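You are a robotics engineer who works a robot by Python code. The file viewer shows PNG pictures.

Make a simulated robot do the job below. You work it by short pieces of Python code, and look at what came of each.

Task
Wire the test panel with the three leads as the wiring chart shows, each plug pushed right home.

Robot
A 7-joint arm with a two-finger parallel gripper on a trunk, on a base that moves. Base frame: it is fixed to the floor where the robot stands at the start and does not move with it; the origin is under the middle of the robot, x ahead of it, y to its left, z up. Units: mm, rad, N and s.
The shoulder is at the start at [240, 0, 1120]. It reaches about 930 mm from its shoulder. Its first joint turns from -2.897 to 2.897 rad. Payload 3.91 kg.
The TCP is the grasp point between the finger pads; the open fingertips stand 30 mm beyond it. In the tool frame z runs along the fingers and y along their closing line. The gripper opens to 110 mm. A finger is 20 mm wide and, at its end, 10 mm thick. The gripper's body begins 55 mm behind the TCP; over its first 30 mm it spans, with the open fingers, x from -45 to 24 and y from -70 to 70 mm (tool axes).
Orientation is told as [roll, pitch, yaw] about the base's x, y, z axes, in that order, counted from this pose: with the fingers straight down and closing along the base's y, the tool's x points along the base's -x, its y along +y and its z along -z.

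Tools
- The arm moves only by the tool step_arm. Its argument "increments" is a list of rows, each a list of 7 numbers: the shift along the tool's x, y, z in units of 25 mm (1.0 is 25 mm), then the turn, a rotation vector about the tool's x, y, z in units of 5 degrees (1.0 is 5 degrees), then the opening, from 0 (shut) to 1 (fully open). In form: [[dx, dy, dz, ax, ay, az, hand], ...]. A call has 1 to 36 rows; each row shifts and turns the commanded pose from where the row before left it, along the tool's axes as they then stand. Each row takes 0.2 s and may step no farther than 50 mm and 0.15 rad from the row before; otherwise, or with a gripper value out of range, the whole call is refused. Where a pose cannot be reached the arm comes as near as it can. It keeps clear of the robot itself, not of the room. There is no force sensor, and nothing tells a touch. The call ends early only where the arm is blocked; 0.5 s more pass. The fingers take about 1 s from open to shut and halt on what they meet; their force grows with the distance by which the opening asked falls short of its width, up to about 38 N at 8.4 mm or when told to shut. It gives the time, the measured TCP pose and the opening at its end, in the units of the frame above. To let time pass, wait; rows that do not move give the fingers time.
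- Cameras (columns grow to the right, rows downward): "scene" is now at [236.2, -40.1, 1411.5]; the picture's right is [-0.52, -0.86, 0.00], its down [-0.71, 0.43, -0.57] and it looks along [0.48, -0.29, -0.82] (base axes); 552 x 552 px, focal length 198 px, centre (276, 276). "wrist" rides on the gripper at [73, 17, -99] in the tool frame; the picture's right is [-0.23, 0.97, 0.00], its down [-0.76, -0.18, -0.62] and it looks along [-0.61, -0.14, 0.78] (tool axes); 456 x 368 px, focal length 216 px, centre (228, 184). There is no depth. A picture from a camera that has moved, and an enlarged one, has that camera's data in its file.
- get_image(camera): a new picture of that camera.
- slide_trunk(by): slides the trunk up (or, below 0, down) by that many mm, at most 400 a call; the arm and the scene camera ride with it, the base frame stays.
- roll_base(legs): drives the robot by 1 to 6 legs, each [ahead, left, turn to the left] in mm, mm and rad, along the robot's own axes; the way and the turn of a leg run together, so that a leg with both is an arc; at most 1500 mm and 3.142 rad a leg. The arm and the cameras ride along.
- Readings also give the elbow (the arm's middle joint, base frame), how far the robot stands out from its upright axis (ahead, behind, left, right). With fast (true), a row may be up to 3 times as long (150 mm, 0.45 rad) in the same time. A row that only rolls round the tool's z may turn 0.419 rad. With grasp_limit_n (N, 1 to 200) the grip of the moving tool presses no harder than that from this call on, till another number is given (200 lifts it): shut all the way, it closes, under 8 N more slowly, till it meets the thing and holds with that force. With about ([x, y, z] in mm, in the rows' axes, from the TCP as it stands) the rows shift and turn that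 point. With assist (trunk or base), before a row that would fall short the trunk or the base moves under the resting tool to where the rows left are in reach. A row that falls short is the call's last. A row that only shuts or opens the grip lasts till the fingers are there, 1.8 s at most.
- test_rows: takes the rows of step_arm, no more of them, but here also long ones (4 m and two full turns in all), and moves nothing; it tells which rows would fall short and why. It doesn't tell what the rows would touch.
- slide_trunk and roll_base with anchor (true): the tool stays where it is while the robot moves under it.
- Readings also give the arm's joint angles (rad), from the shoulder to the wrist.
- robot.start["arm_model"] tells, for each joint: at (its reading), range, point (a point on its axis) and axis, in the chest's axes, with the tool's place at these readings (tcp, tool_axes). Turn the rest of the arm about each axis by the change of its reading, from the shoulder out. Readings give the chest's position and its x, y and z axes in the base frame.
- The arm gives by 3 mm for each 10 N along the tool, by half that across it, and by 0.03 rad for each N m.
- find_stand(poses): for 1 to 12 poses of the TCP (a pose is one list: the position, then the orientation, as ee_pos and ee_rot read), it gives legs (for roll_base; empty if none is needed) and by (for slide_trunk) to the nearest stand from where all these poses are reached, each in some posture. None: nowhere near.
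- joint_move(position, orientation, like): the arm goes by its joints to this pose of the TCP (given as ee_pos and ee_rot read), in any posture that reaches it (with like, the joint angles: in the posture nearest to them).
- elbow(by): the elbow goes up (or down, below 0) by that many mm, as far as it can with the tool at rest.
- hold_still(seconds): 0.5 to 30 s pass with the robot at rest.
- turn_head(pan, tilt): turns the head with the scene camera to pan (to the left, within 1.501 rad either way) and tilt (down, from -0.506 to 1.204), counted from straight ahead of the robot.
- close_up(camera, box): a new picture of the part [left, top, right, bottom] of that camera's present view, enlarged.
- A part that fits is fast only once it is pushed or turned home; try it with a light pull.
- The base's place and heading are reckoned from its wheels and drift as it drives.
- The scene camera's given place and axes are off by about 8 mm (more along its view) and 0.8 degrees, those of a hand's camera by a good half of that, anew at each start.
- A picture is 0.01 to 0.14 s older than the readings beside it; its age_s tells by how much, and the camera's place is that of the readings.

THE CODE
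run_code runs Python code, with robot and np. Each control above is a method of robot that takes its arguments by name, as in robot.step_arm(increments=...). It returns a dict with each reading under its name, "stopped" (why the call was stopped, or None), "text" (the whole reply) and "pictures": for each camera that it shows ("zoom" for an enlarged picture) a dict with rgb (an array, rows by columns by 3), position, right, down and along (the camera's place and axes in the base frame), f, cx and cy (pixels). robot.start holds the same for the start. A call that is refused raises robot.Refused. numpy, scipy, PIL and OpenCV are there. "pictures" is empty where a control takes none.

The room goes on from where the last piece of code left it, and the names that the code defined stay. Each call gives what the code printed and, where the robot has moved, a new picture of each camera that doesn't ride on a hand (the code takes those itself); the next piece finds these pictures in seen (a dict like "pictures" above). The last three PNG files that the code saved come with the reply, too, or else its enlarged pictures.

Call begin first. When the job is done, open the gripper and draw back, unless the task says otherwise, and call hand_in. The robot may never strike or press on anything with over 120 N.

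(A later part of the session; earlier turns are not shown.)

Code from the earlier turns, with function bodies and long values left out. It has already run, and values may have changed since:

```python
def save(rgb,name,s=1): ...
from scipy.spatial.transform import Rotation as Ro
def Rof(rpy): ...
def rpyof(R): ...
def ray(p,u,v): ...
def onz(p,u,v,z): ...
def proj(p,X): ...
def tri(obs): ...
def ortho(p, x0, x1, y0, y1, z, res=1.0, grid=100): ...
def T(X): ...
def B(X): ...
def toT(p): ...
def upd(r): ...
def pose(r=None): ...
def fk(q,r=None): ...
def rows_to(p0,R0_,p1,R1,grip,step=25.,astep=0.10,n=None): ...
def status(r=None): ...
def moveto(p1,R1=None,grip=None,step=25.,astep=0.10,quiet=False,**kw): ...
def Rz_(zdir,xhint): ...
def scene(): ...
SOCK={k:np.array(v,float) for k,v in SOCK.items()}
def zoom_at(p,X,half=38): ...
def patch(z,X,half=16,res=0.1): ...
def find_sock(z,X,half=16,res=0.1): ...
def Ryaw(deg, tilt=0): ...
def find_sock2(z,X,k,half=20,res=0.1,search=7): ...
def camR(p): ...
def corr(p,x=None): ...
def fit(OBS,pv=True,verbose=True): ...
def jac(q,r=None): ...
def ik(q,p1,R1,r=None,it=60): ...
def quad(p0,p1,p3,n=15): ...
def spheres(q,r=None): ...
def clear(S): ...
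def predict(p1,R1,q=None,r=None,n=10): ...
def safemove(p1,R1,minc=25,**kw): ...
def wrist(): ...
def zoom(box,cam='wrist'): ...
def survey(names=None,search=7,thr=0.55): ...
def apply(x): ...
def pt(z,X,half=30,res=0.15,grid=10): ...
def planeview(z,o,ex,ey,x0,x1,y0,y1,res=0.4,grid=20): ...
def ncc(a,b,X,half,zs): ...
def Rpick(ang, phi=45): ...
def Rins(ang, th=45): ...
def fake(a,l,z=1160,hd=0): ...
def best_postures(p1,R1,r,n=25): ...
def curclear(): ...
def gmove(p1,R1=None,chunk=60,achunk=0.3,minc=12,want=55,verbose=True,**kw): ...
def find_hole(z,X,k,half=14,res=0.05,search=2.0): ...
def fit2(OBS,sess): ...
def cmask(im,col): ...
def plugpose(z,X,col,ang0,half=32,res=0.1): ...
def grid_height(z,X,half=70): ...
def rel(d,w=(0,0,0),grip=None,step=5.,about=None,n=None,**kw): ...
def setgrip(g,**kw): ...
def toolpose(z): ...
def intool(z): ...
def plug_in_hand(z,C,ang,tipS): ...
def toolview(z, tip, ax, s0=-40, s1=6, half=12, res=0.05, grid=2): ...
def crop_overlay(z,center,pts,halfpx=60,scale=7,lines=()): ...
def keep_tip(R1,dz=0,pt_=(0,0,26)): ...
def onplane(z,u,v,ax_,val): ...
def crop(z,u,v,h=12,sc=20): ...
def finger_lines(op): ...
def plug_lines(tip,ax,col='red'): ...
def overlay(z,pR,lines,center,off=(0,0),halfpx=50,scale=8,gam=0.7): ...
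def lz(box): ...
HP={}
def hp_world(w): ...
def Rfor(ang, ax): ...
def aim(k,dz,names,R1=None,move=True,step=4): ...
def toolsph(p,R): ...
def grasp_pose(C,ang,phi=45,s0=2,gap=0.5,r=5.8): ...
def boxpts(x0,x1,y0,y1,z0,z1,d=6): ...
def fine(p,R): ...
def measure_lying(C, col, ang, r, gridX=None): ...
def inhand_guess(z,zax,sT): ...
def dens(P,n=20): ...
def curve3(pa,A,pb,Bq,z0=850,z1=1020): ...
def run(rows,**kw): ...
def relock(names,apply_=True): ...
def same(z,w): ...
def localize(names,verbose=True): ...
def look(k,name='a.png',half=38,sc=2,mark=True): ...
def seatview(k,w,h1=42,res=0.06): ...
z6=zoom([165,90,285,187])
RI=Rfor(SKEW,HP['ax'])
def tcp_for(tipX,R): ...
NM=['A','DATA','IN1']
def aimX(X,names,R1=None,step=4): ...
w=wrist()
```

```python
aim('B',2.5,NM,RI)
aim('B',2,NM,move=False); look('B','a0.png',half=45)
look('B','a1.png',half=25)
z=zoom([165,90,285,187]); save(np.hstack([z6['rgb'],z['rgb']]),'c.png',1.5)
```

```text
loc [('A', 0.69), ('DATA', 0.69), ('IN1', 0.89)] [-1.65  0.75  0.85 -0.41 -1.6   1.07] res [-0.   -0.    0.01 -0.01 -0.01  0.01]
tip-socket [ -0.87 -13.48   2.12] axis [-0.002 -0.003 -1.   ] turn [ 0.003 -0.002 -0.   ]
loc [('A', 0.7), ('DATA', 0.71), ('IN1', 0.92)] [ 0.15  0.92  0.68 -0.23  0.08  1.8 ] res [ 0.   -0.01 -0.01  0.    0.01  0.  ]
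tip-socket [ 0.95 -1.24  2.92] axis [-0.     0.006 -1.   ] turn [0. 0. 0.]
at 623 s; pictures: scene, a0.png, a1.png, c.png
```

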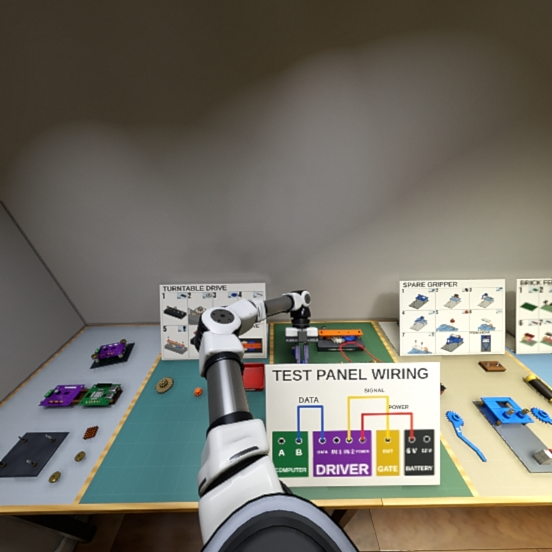

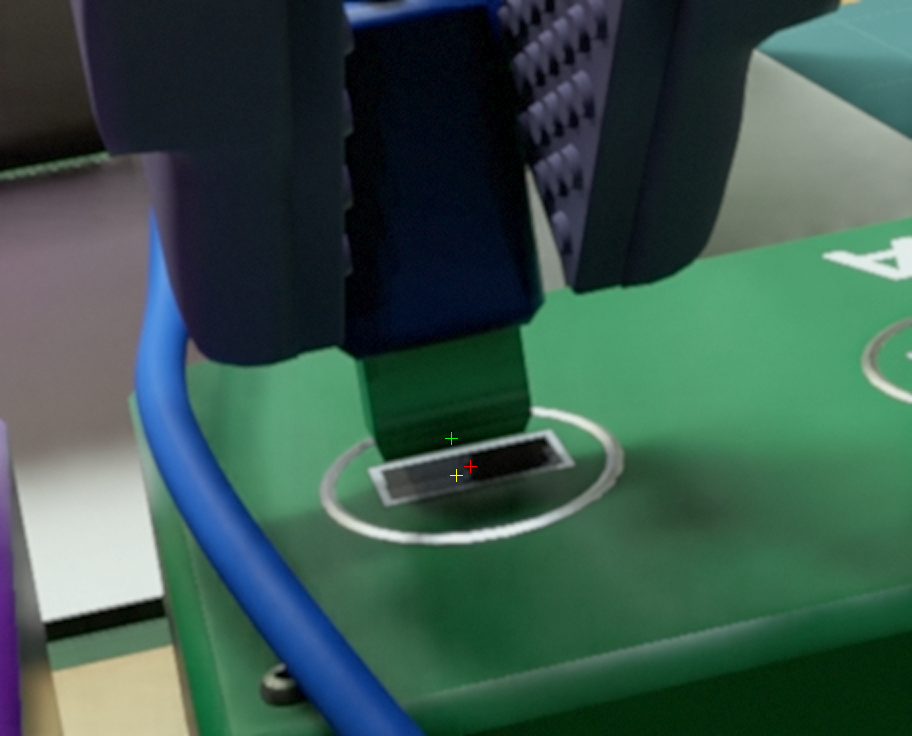

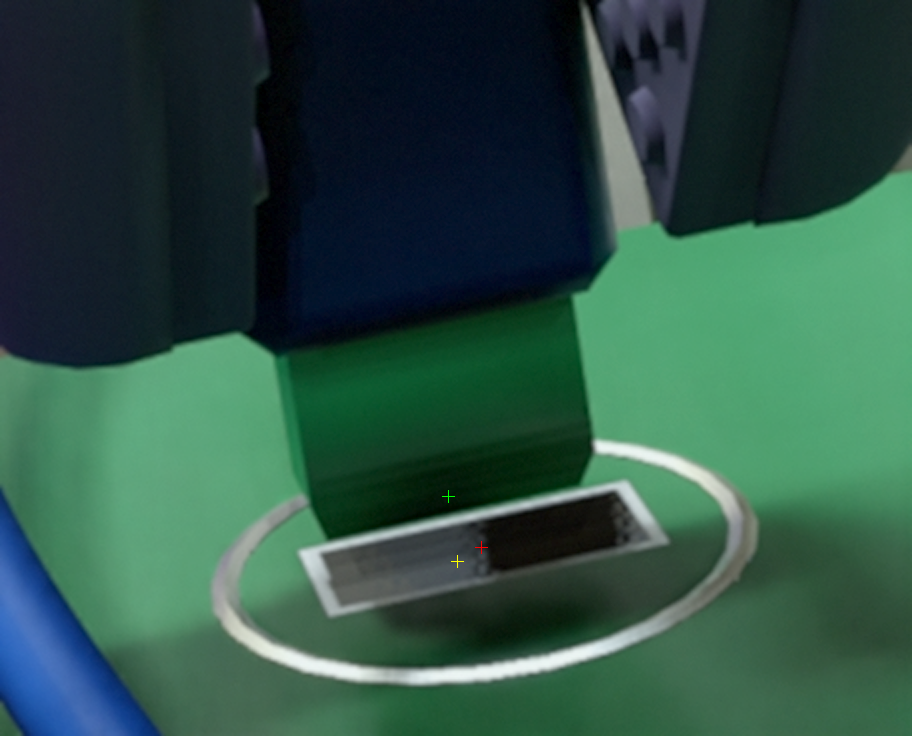

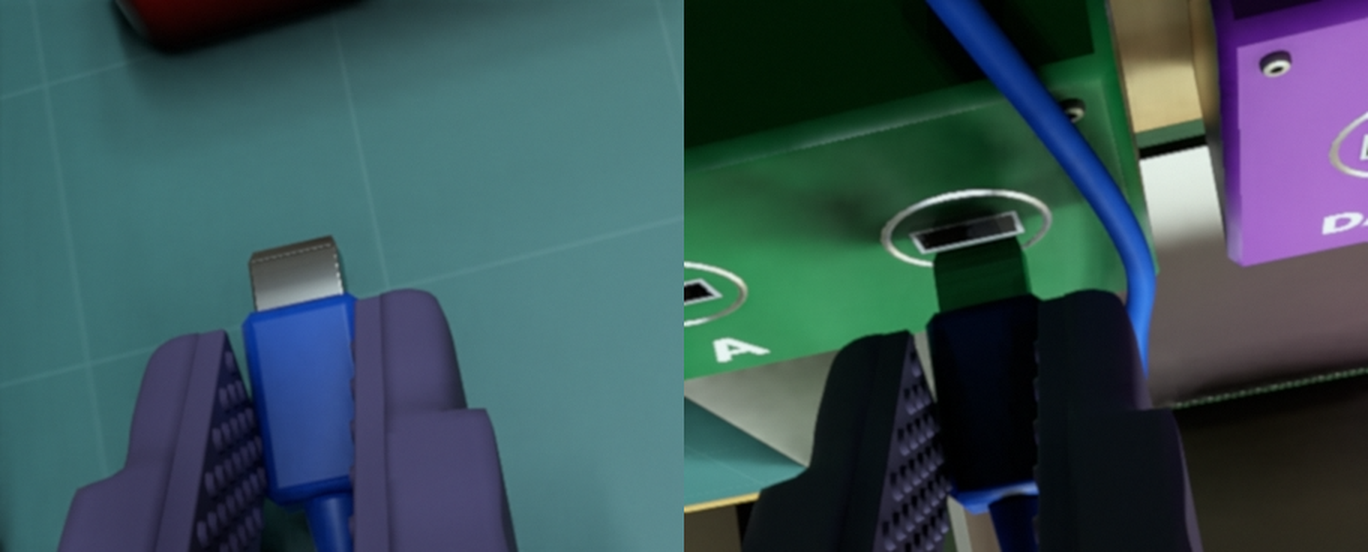

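```python
rel([-0.65,0.85,-1.0],step=2)
aim('B',2,NM,move=False); look('B','a1.png',half=25)
```

```text
loc [('A', 0.72), ('DATA', 0.72), ('IN1', 0.93)] [ 0.86  1.19  0.51 -0.44  0.75  0.36] res [ 0.   -0.   -0.01  0.    0.01 -0.  ]
tip-socket [ 0.11 -0.66  2.5 ] axis [-0.001  0.007 -1.   ] turn [0. 0. 0.]
at 623 s; pictures: scene, a1.png
```

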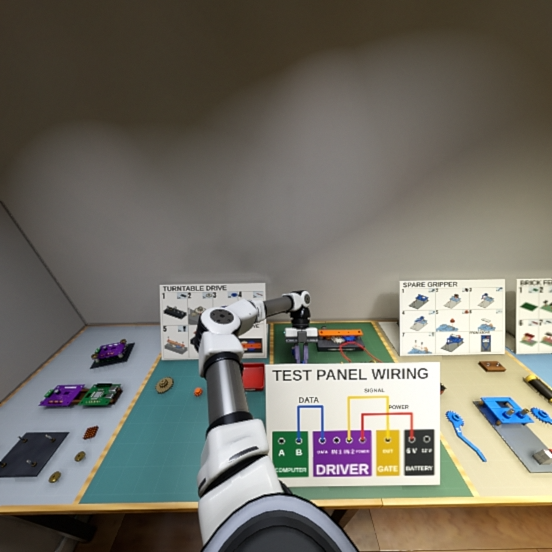

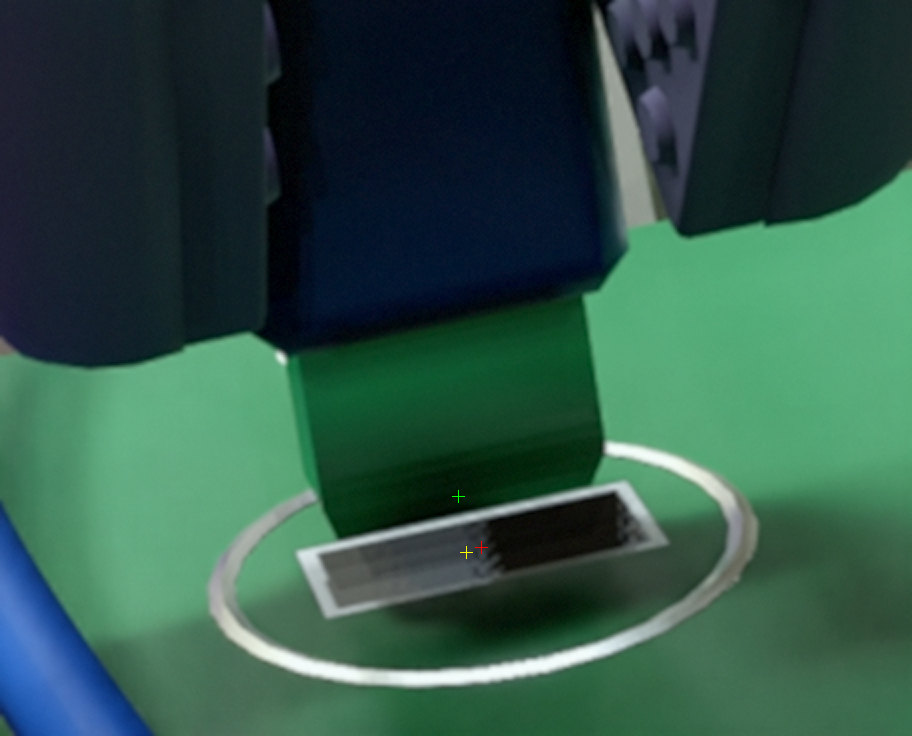

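```python
rel([0,0.55,-1.3],step=2)
aim('B',2,NM,move=False); look('B','a1.png',half=25)
```

```text
loc [('A', 0.72), ('DATA', 0.72), ('IN1', 0.93)] [-0.23  1.54  1.06 -0.7   0.23 -0.37] res [ 0.    0.   -0.01  0.01  0.   -0.  ]
tip-socket [ 0.09 -0.07  1.56] axis [ 0.     0.006 -1.   ] turn [0. 0. 0.]
at 624 s; pictures: scene, a1.png
```

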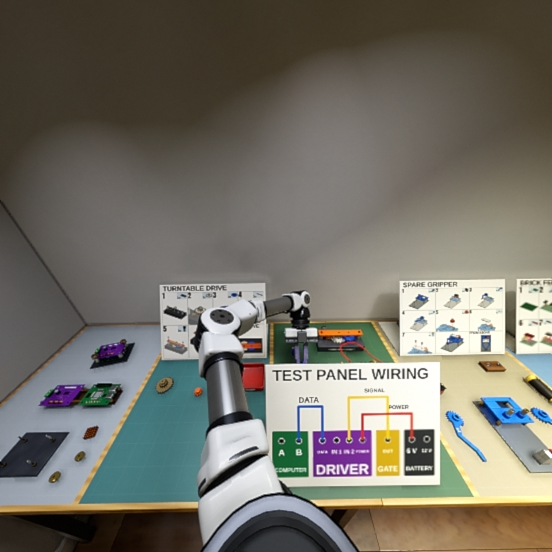

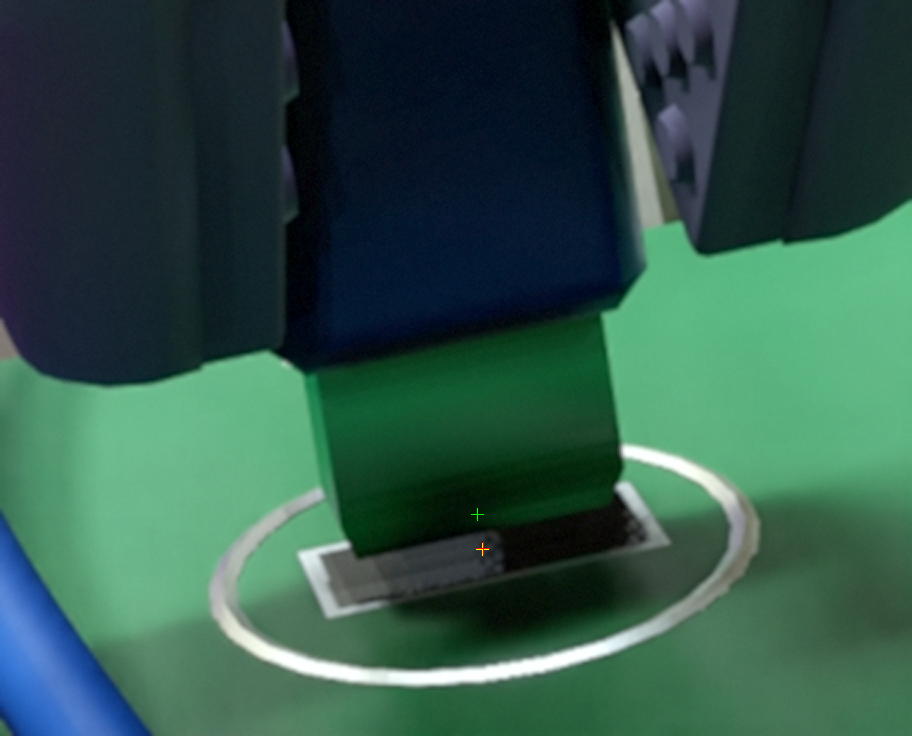

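```python
rel([0,0,-2.5],step=1.5)
aim('B',2,NM,move=False); look('B','a0.png',half=25)
rel([0,0,-2],step=1.5)
aim('B',2,NM,move=False); look('B','a1.png',half=25)
```

```text
loc [('A', 0.71), ('DATA', 0.71), ('IN1', 0.91)] [ 0.43  0.85  0.39 -0.4  -0.04  0.32] res [-0.   -0.    0.01  0.01 -0.   -0.  ]
tip-socket [-0.73 -0.17 -1.02] axis [-0.003  0.006 -1.   ] turn [0. 0. 0.]
loc [('A', 0.67), ('DATA', 0.66), ('IN1', 0.86)] [-0.75  0.19  1.28 -0.1   0.71 -0.6 ] res [ 0.01  0.   -0.02  0.    0.01 -0.  ]
tip-socket [-0.6  -0.21 -1.9 ] axis [-0.007  0.006 -1.   ] turn [0. 0. 0.]
at 625 s; pictures: scene, a0.png, a1.png
```

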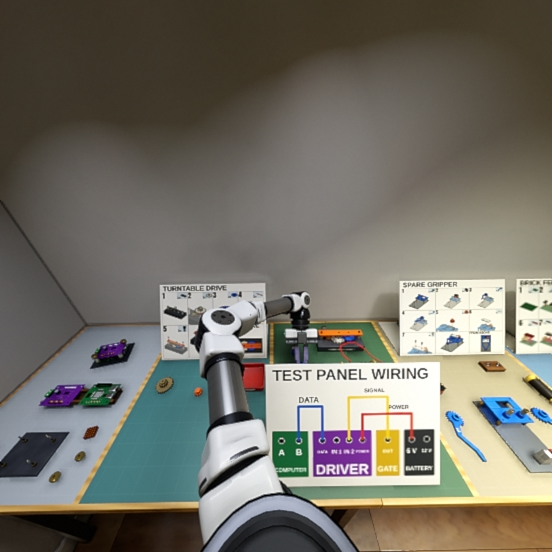

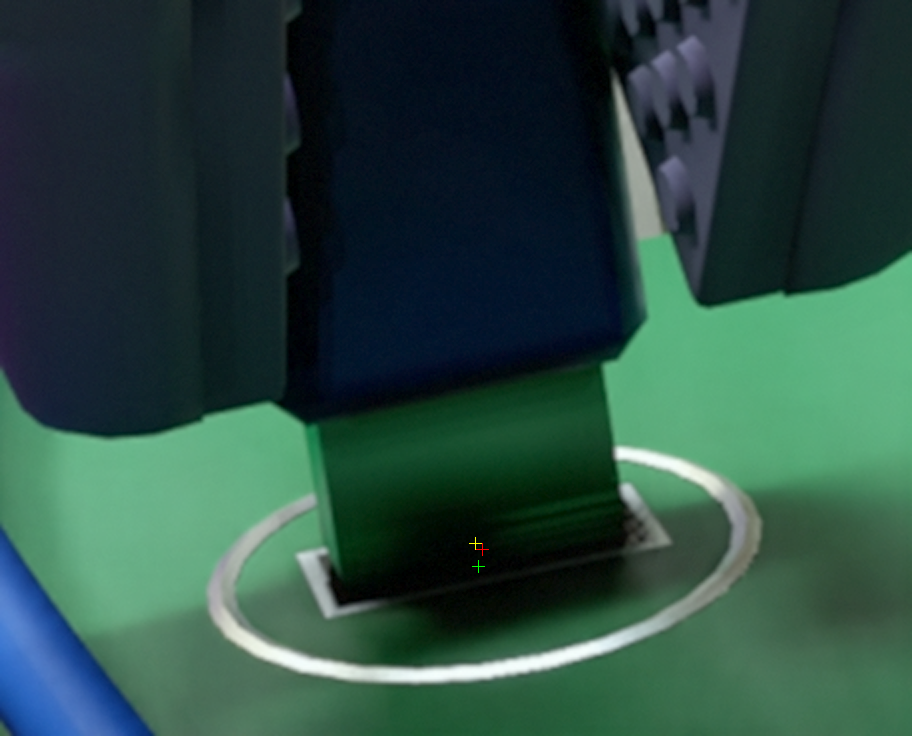

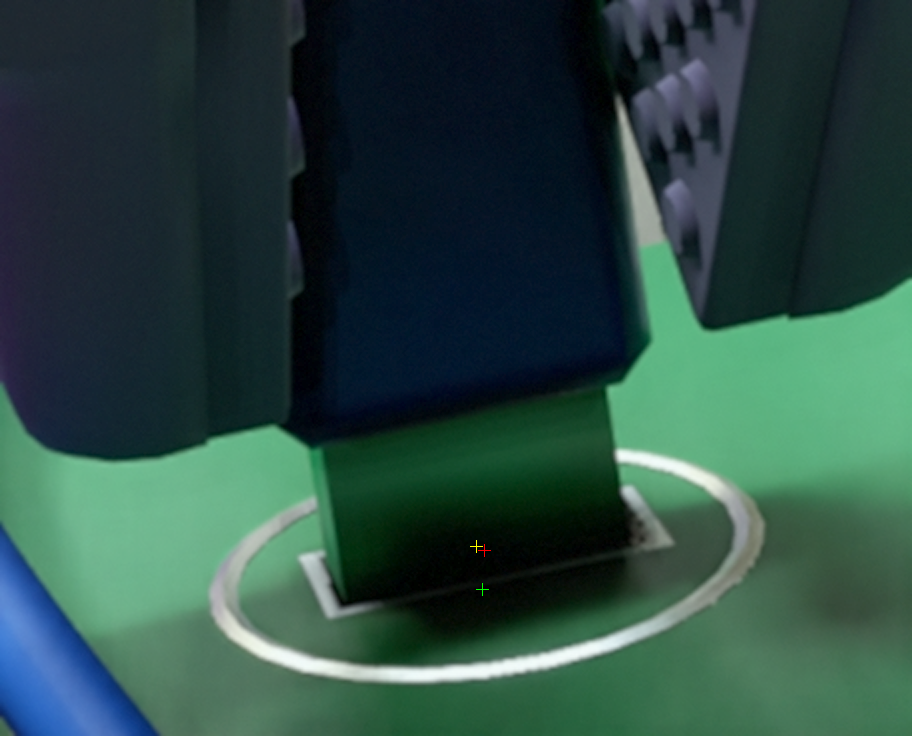

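```python
for i in range(3):
    rel([0.2,0,-3],step=1.5)
    aim('B',2,NM,move=False); look('B','a%d.png'%i,half=25); status()
```

```text
loc [('A', 0.68), ('DATA', 0.69), ('IN1', 0.89)] [0.68 0.26 0.43 0.1  0.86 1.18] res [ 0.01 -0.01 -0.02  0.01  0.01 -0.  ]
tip-socket [-0.69 -0.15 -3.36] axis [-0.007  0.006 -1.   ] turn [0. 0. 0.]
t 625.9 tcp [ 810.1 -335.2  883.5] z [-0.675 -0.006 -0.738] x [ 0.738  0.015 -0.675] w 14.8 q [-0.468, 1.585, 1.946, 1.271, 0.934, 1.766, -0.75] elb [ 683. -120. 1156.] stop None
loc [('A', 0.66), ('DATA', 0.68), ('IN1', 0.89)] [-0.42  0.61  2.36 -0.05  0.57  1.81] res [ 0.01 -0.01 -0.03  0.01  0.02 -0.  ]
tip-socket [-0.71 -0.1  -4.92] axis [-0.013  0.005 -1.   ] turn [0. 0. 0.]
t 626.6 tcp [ 809.3 -333.9  882.9] z [-0.677 -0.003 -0.736] x [ 0.736  0.013 -0.677] w 14.8 q [-0.464, 1.581, 1.948, 1.264, 0.934, 1.77, -0.747] elb [ 684. -120. 1157.] stop None
loc [('A', 0.62), ('DATA', 0.63), ('IN1', 0.83)] [ 0.84 -0.57  0.73 -0.46 -2.71 -1.21] res [-0.02  0.01  0.1  -0.   -0.05 -0.  ]
tip-socket [-0.4  -0.13 -8.32] axis [-0.012  0.007 -1.   ] turn [0. 0. 0.]
t 627.5 tcp [ 809.  -335.4  879.1] z [-0.677 -0.004 -0.736] x [ 0.736  0.014 -0.677] w 14.8 q [-0.463, 1.576, 1.951, 1.26, 0.939, 1.765, -0.745] elb [ 679. -122. 1152.] stop None
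at 628 s; pictures: scene, a0.png, a1.png, a2.png
```

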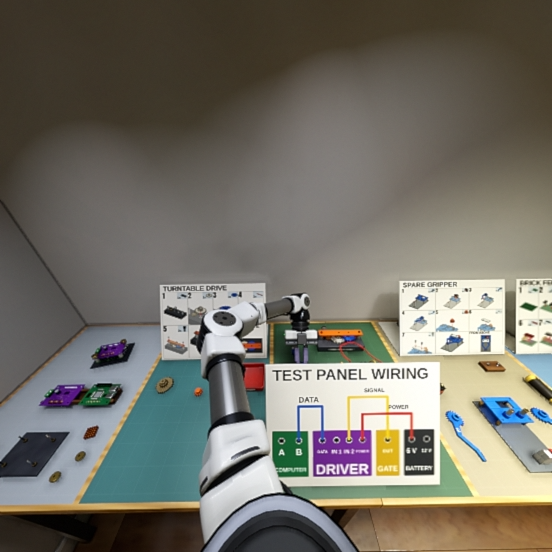

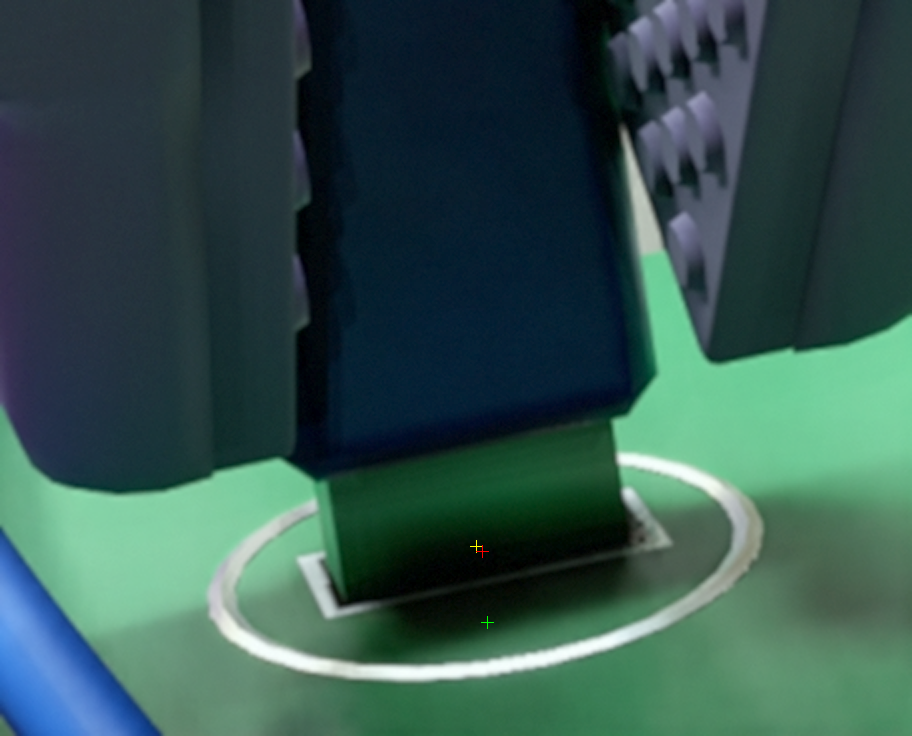

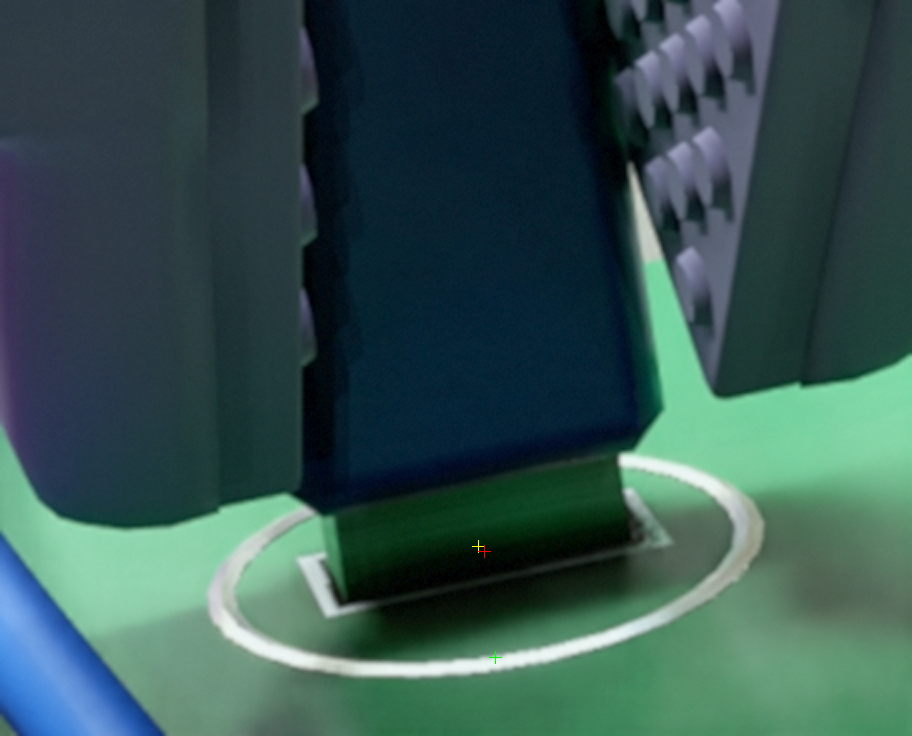

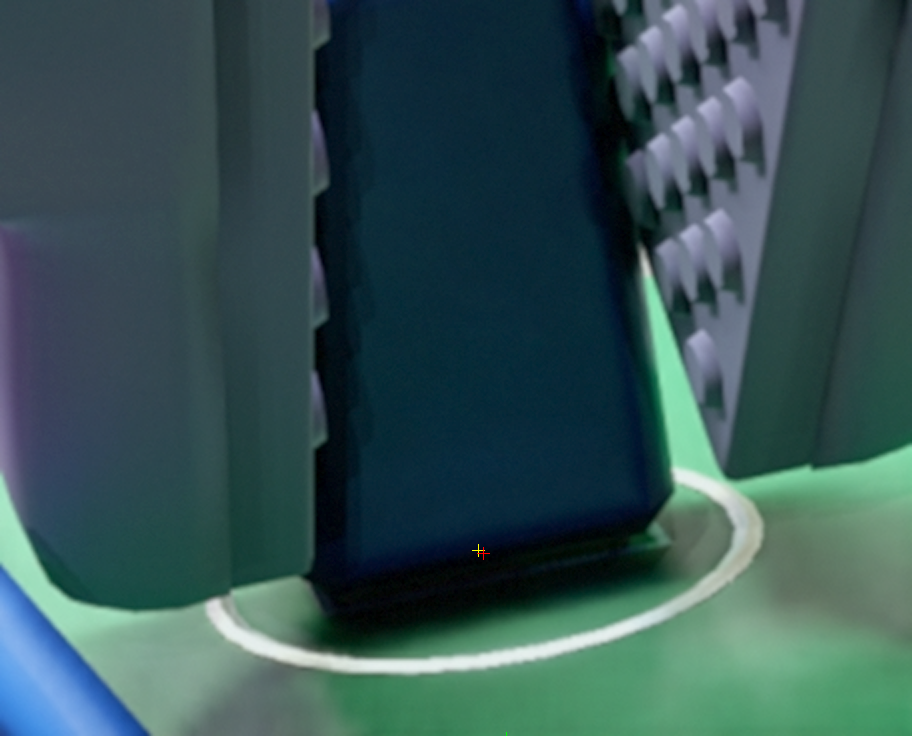

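```python
for i in range(2):
    rel([0.1,0,-2.7],step=1.5)
    aim('B',2,NM,move=False); look('B','a%d.png'%i,half=25); status()
```

```text
loc [('A', 0.64), ('DATA', 0.65), ('IN1', 0.86)] [-0.15  0.27  2.27 -0.31 -0.2  -0.19] res [ 0.  0.  0. -0. -0.  0.]
tip-socket [-0.75 -0.11 -9.31] axis [-0.015  0.004 -1.   ] turn [0. 0. 0.]
t 628.2 tcp [ 809.1 -333.6  879. ] z [-0.679 -0.004 -0.734] x [ 0.734  0.011 -0.679] w 14.8 q [-0.461, 1.573, 1.951, 1.253, 0.937, 1.768, -0.74] elb [ 683. -123. 1152.] stop None
loc [('A', 0.64), ('DATA', 0.65), ('IN1', 0.85)] [-0.25  0.26  2.15 -0.25  0.63 -0.98] res [ 0.01 -0.   -0.01  0.02  0.   -0.02]
tip-socket [-0.68 -0.09 -9.33] axis [-0.017  0.003 -1.   ] turn [0. 0. 0.]
t 628.8 tcp [ 809.1 -333.6  878.9] z [-0.682 -0.004 -0.731] x [ 0.731  0.01  -0.682] w 14.8 q [-0.459, 1.571, 1.951, 1.25, 0.937, 1.77, -0.737] elb [ 683. -122. 1149.] stop None
at 629 s; pictures: scene, a0.png, a1.png
```

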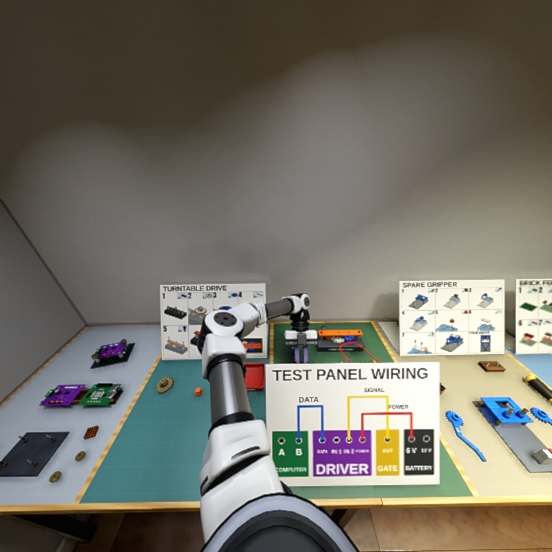

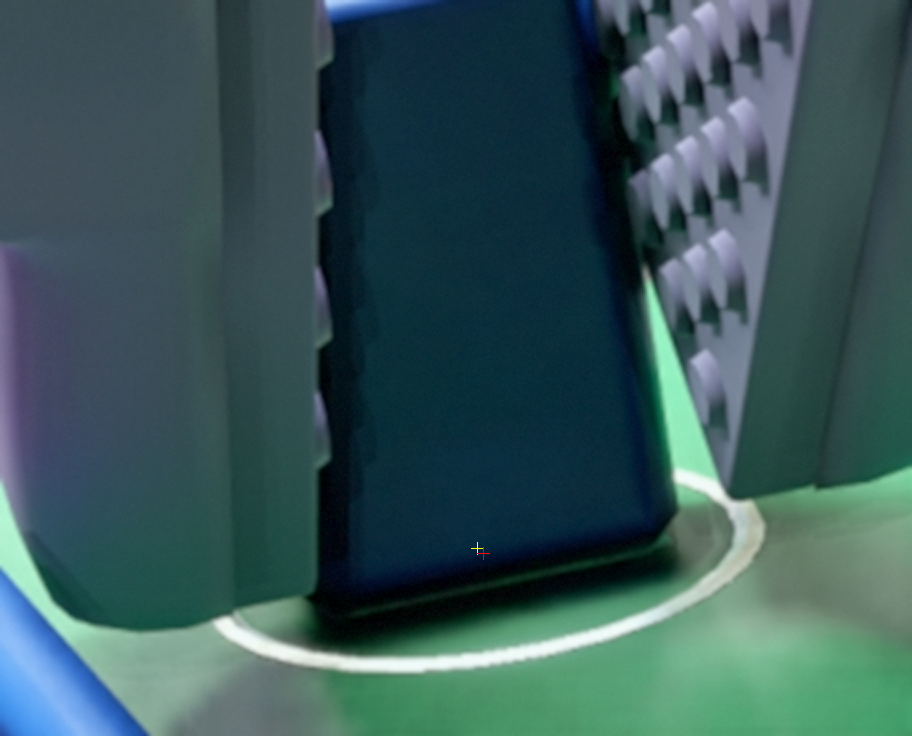

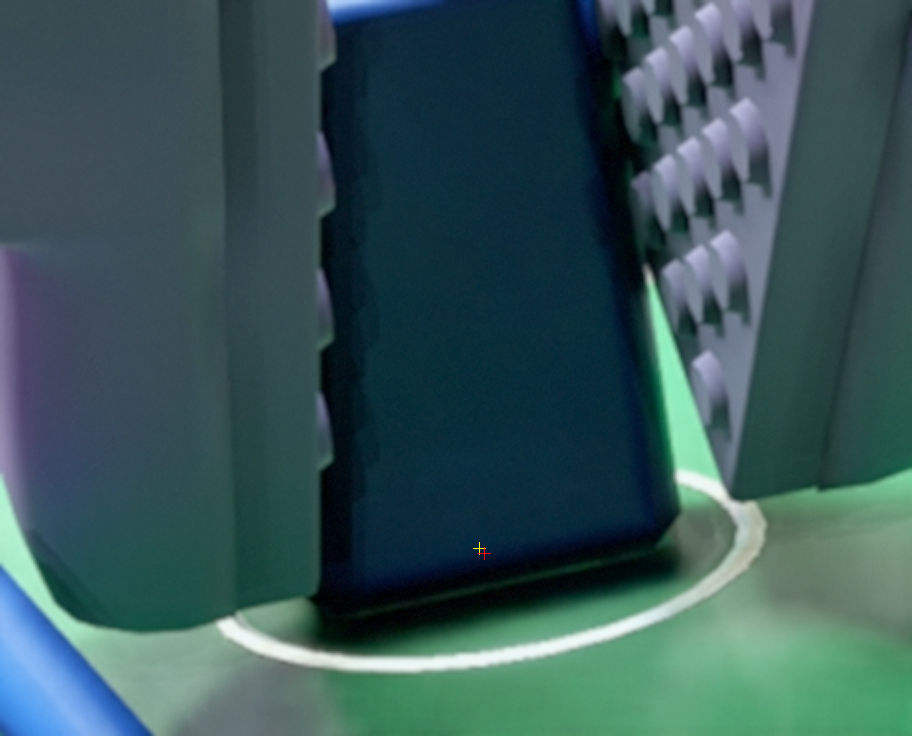

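```python
rel([-0.5,0,8],step=2)
aim('B',2,NM,move=False); look('B','a0.png',half=25); status()
rel([0,0,1.7],step=1)
aim('B',2,NM,move=False); look('B','a1.png',half=25); status()
rel([0,0,-3.2],step=1.5)
aim('B',2,NM,move=False); look('B','a2.png',half=25); status()
```

```text
loc [('A', 0.65), ('DATA', 0.66), ('IN1', 0.87)] [ 0.1   0.06  1.38 -0.31 -0.86 -0.15] res [-0.    0.    0.02 -0.   -0.01  0.  ]
tip-socket [-0.57 -0.1  -9.38] axis [-0.004  0.004 -1.   ] turn [0. 0. 0.]
t 630.0 tcp [ 808.6 -333.6  879.2] z [-0.671 -0.005 -0.742] x [ 0.742  0.012 -0.671] w 14.8 q [-0.469, 1.58, 1.95, 1.272, 0.942, 1.756, -0.747] elb [ 681. -119. 1154.] stop None
loc [('A', 0.63), ('DATA', 0.64), ('IN1', 0.85)] [-0.27 -0.2   1.58 -0.59 -5.41 -0.03] res [-0.02  0.    0.1  -0.01 -0.06  0.01]
tip-socket [-0.25 -0.15 -9.22] axis [ 0.002  0.005 -1.   ] turn [0. 0. 0.]
t 630.5 tcp [ 808.5 -333.5  878.9] z [-0.668 -0.002 -0.744] x [ 0.744  0.011 -0.668] w 14.8 q [-0.471, 1.581, 1.948, 1.279, 0.944, 1.751, -0.75] elb [ 679. -120. 1154.] stop None
loc [('A', 0.63), ('DATA', 0.64), ('IN1', 0.84)] [-1.67  0.01  1.88  0.46  1.99  1.  ] res [ 0.02 -0.01 -0.09  0.02  0.04 -0.01]
tip-socket [-0.54  0.05 -9.27] axis [ 0.     0.003 -1.   ] turn [0. 0. 0.]
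t 631.2 tcp [ 808.5 -333.5  878.9] z [-0.668 -0.005 -0.744] x [ 0.744  0.011 -0.668] w 14.8 q [-0.471, 1.58, 1.948, 1.278, 0.944, 1.752, -0.749] elb [ 679. -119. 1155.] stop None
at 631 s; pictures: scene, a0.png, a1.png, a2.png
```

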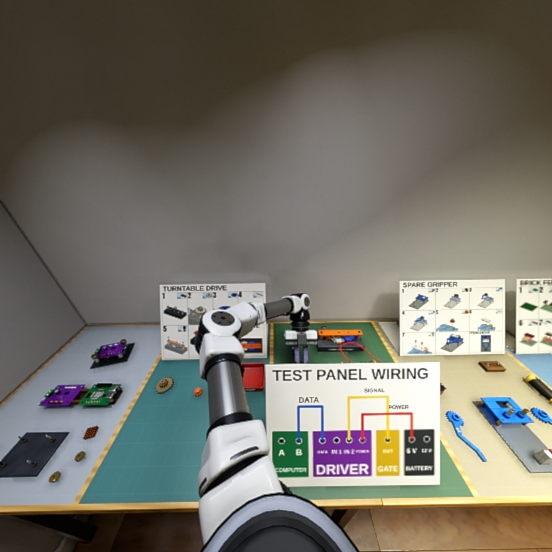

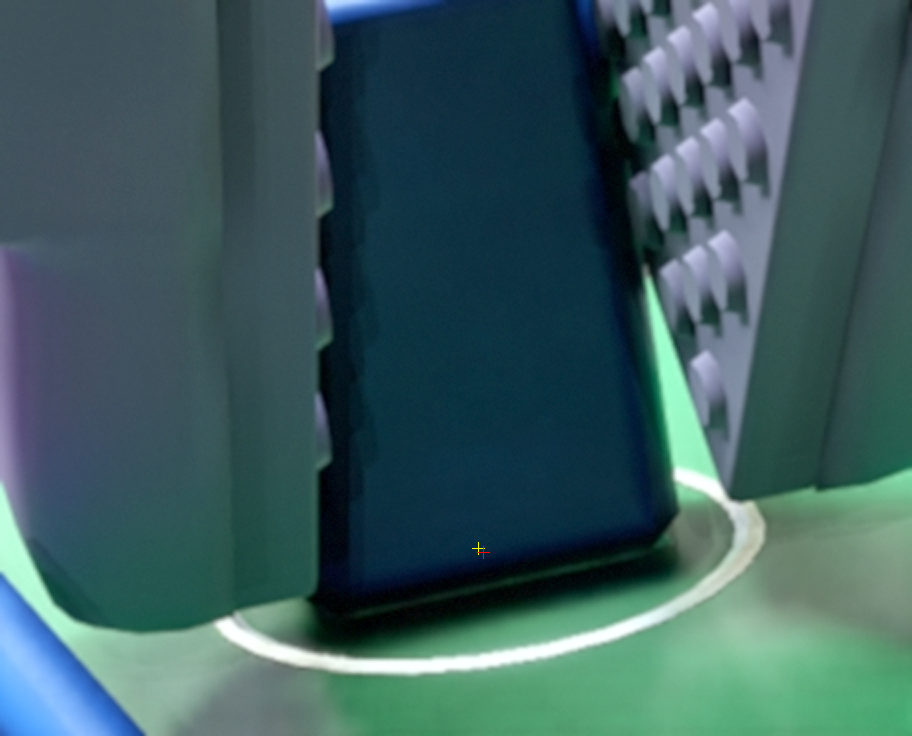

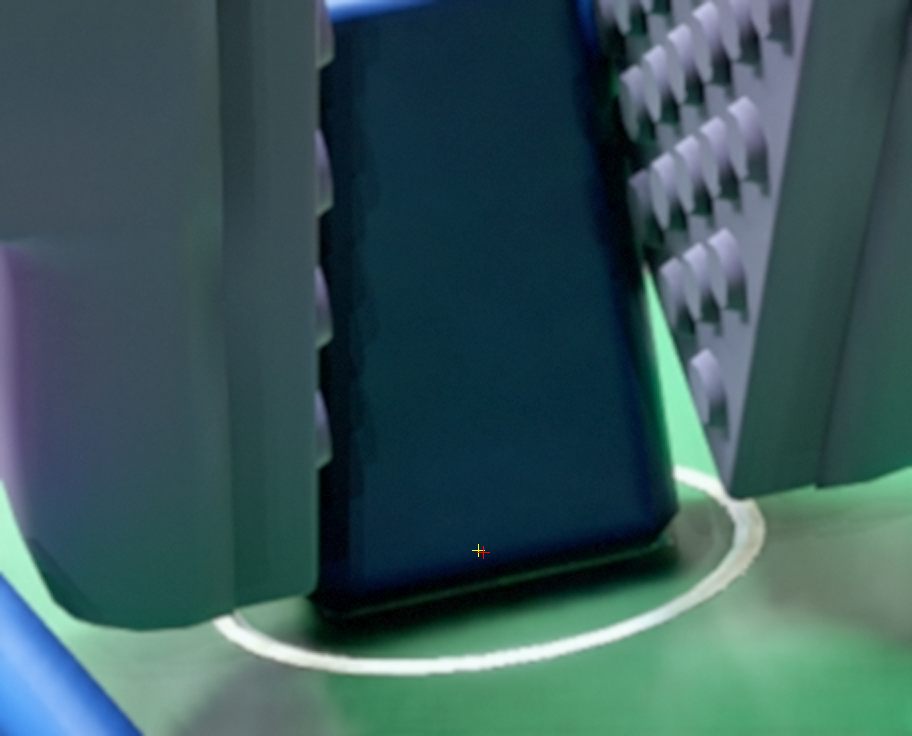

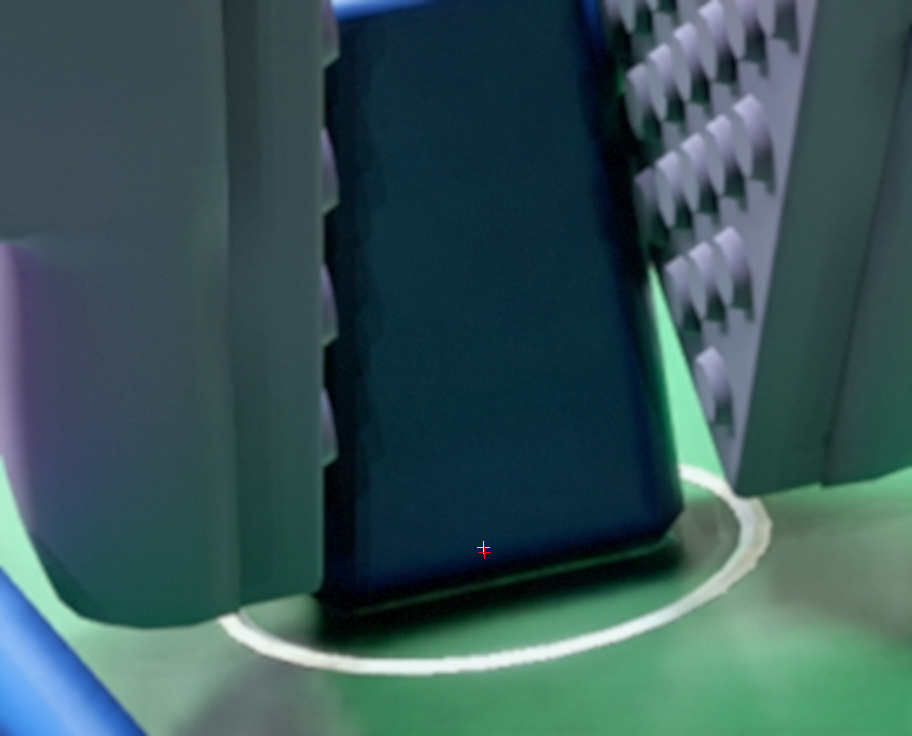

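```python
rel([0.3,0,-5],step=1.5)
aim('B',2,NM,move=False); look('B','a0.png',half=25)
rel([-0.3,0,5.8],step=2)
aim('B',2,NM,move=False)
setgrip(0.25); upd(robot.hold_still(seconds=0.5))
aim('B',2,NM,move=False); look('B','a1.png',half=45); status()
w=wrist(); save(w['rgb'],'w.png',2)
```

```text
loc [('A', 0.65), ('DATA', 0.66), ('IN1', 0.86)] [-0.07  0.27  1.52 -0.31 -0.82  0.4 ] res [-0.   -0.    0.02  0.01 -0.01 -0.01]
tip-socket [-0.72 -0.11 -9.36] axis [-0.013  0.003 -1.   ] turn [0. 0. 0.]
loc [('A', 0.66), ('DATA', 0.68), ('IN1', 0.89)] [-0.62  0.63  1.53 -0.3  -0.87  1.23] res [-0.   -0.    0.   -0.02 -0.    0.02]
tip-socket [-0.69 -0.11 -9.39] axis [-0.006  0.003 -1.   ] turn [0. 0. 0.]
loc [('A', 0.62), ('DATA', 0.63), ('IN1', 0.84)] [ 0.12 -0.34  1.09 -0.15 -3.02  1.58] res [-0.01 -0.01  0.06 -0.   -0.04  0.01]
tip-socket [  0.88  -0.06 -11.16] axis [ 0.001  0.005 -1.   ] turn [0. 0. 0.]
t 634.2 tcp [ 809.6 -334.5  877.7] z [-0.668 -0.002 -0.744] x [ 0.744  0.01  -0.668] w 28.1 q [-0.469, 1.578, 1.95, 1.272, 0.948, 1.751, -0.745] elb [ 681. -120. 1153.] stop None
at 634 s; pictures: scene, a0.png, a1.png, w.png
```

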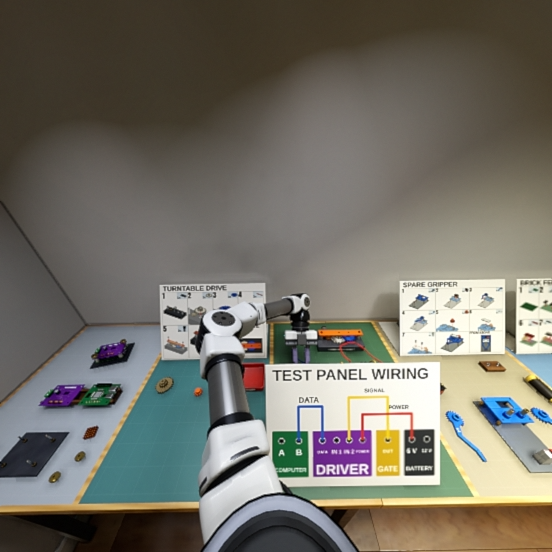

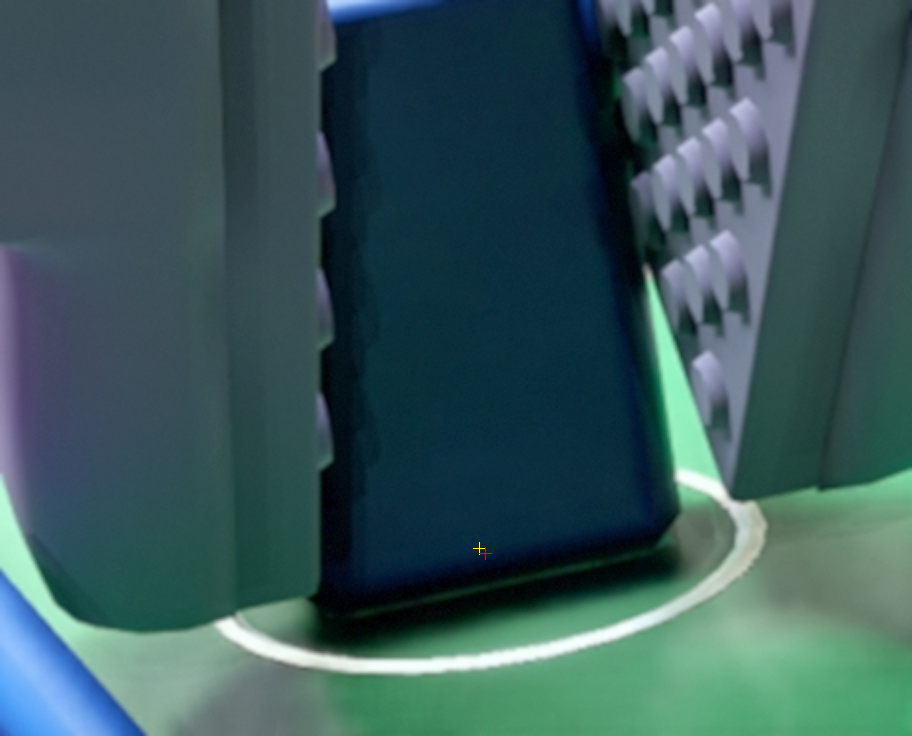

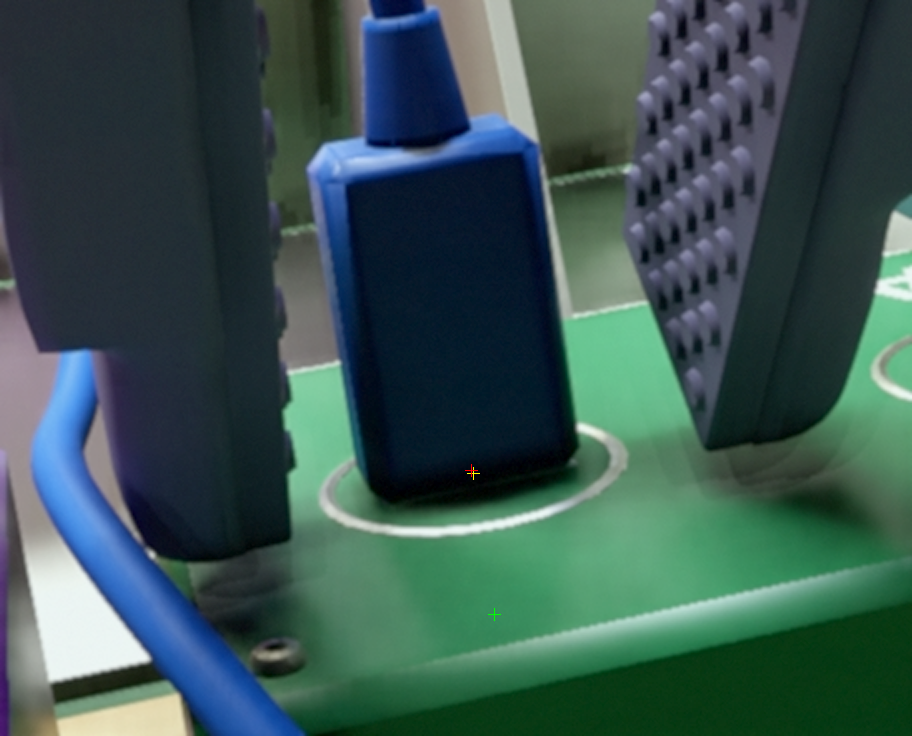

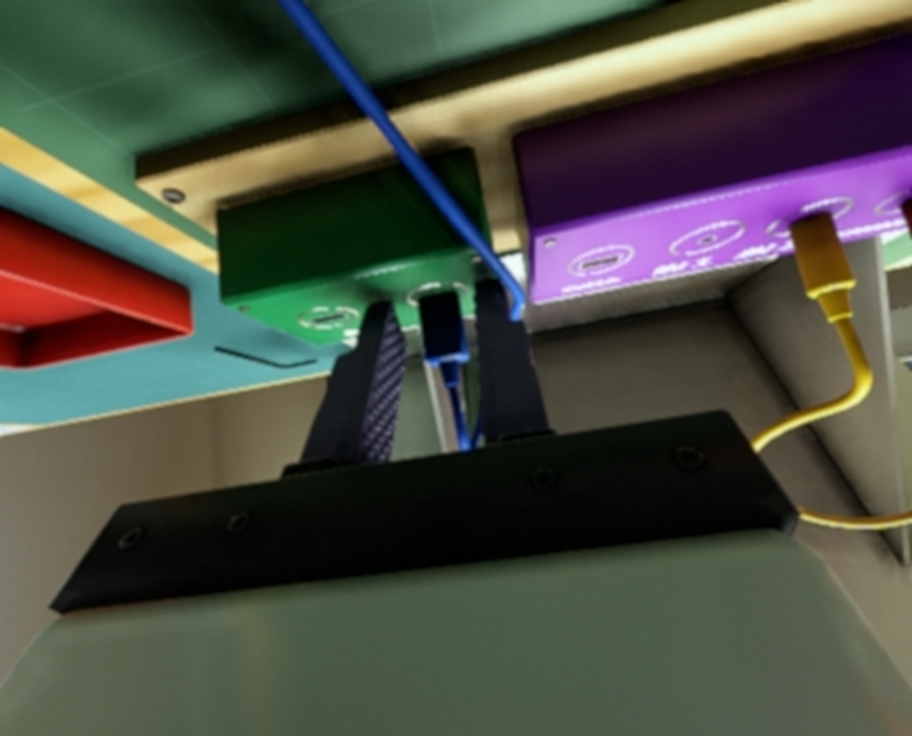

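```python
rel([4,0,8],step=4)
rel([22,0,30],step=8)
w=wrist(); save(w['rgb'],'w0.png',2)
p,R=pose()
gmove(p+[25,0,50],R)
w=wrist(); save(w['rgb'],'w.png',2)
z=zoom([240,270,360,390],'scene'); save(z['rgb'],'s.png',1.5)
```

```text
[ 860. -335.  965.] [-0.36  1.71  1.96  1.05  0.82  1.91 -0.65] [ 692. -157. 1202.] chest z 1163.4 {'chart': 68, 'signL': 67, 'signR': 328, 'model': 123, 'wall': 25}
t 637.6 tcp [ 860.3 -334.6  965.4] z [-0.665 -0.003 -0.747] x [ 0.747  0.009 -0.665] w 28.1 q [-0.365, 1.709, 1.957, 1.052, 0.824, 1.909, -0.649] elb [ 692. -157. 1202.] stop None
at 638 s; pictures: scene, w0.png, w.png, s.png
```

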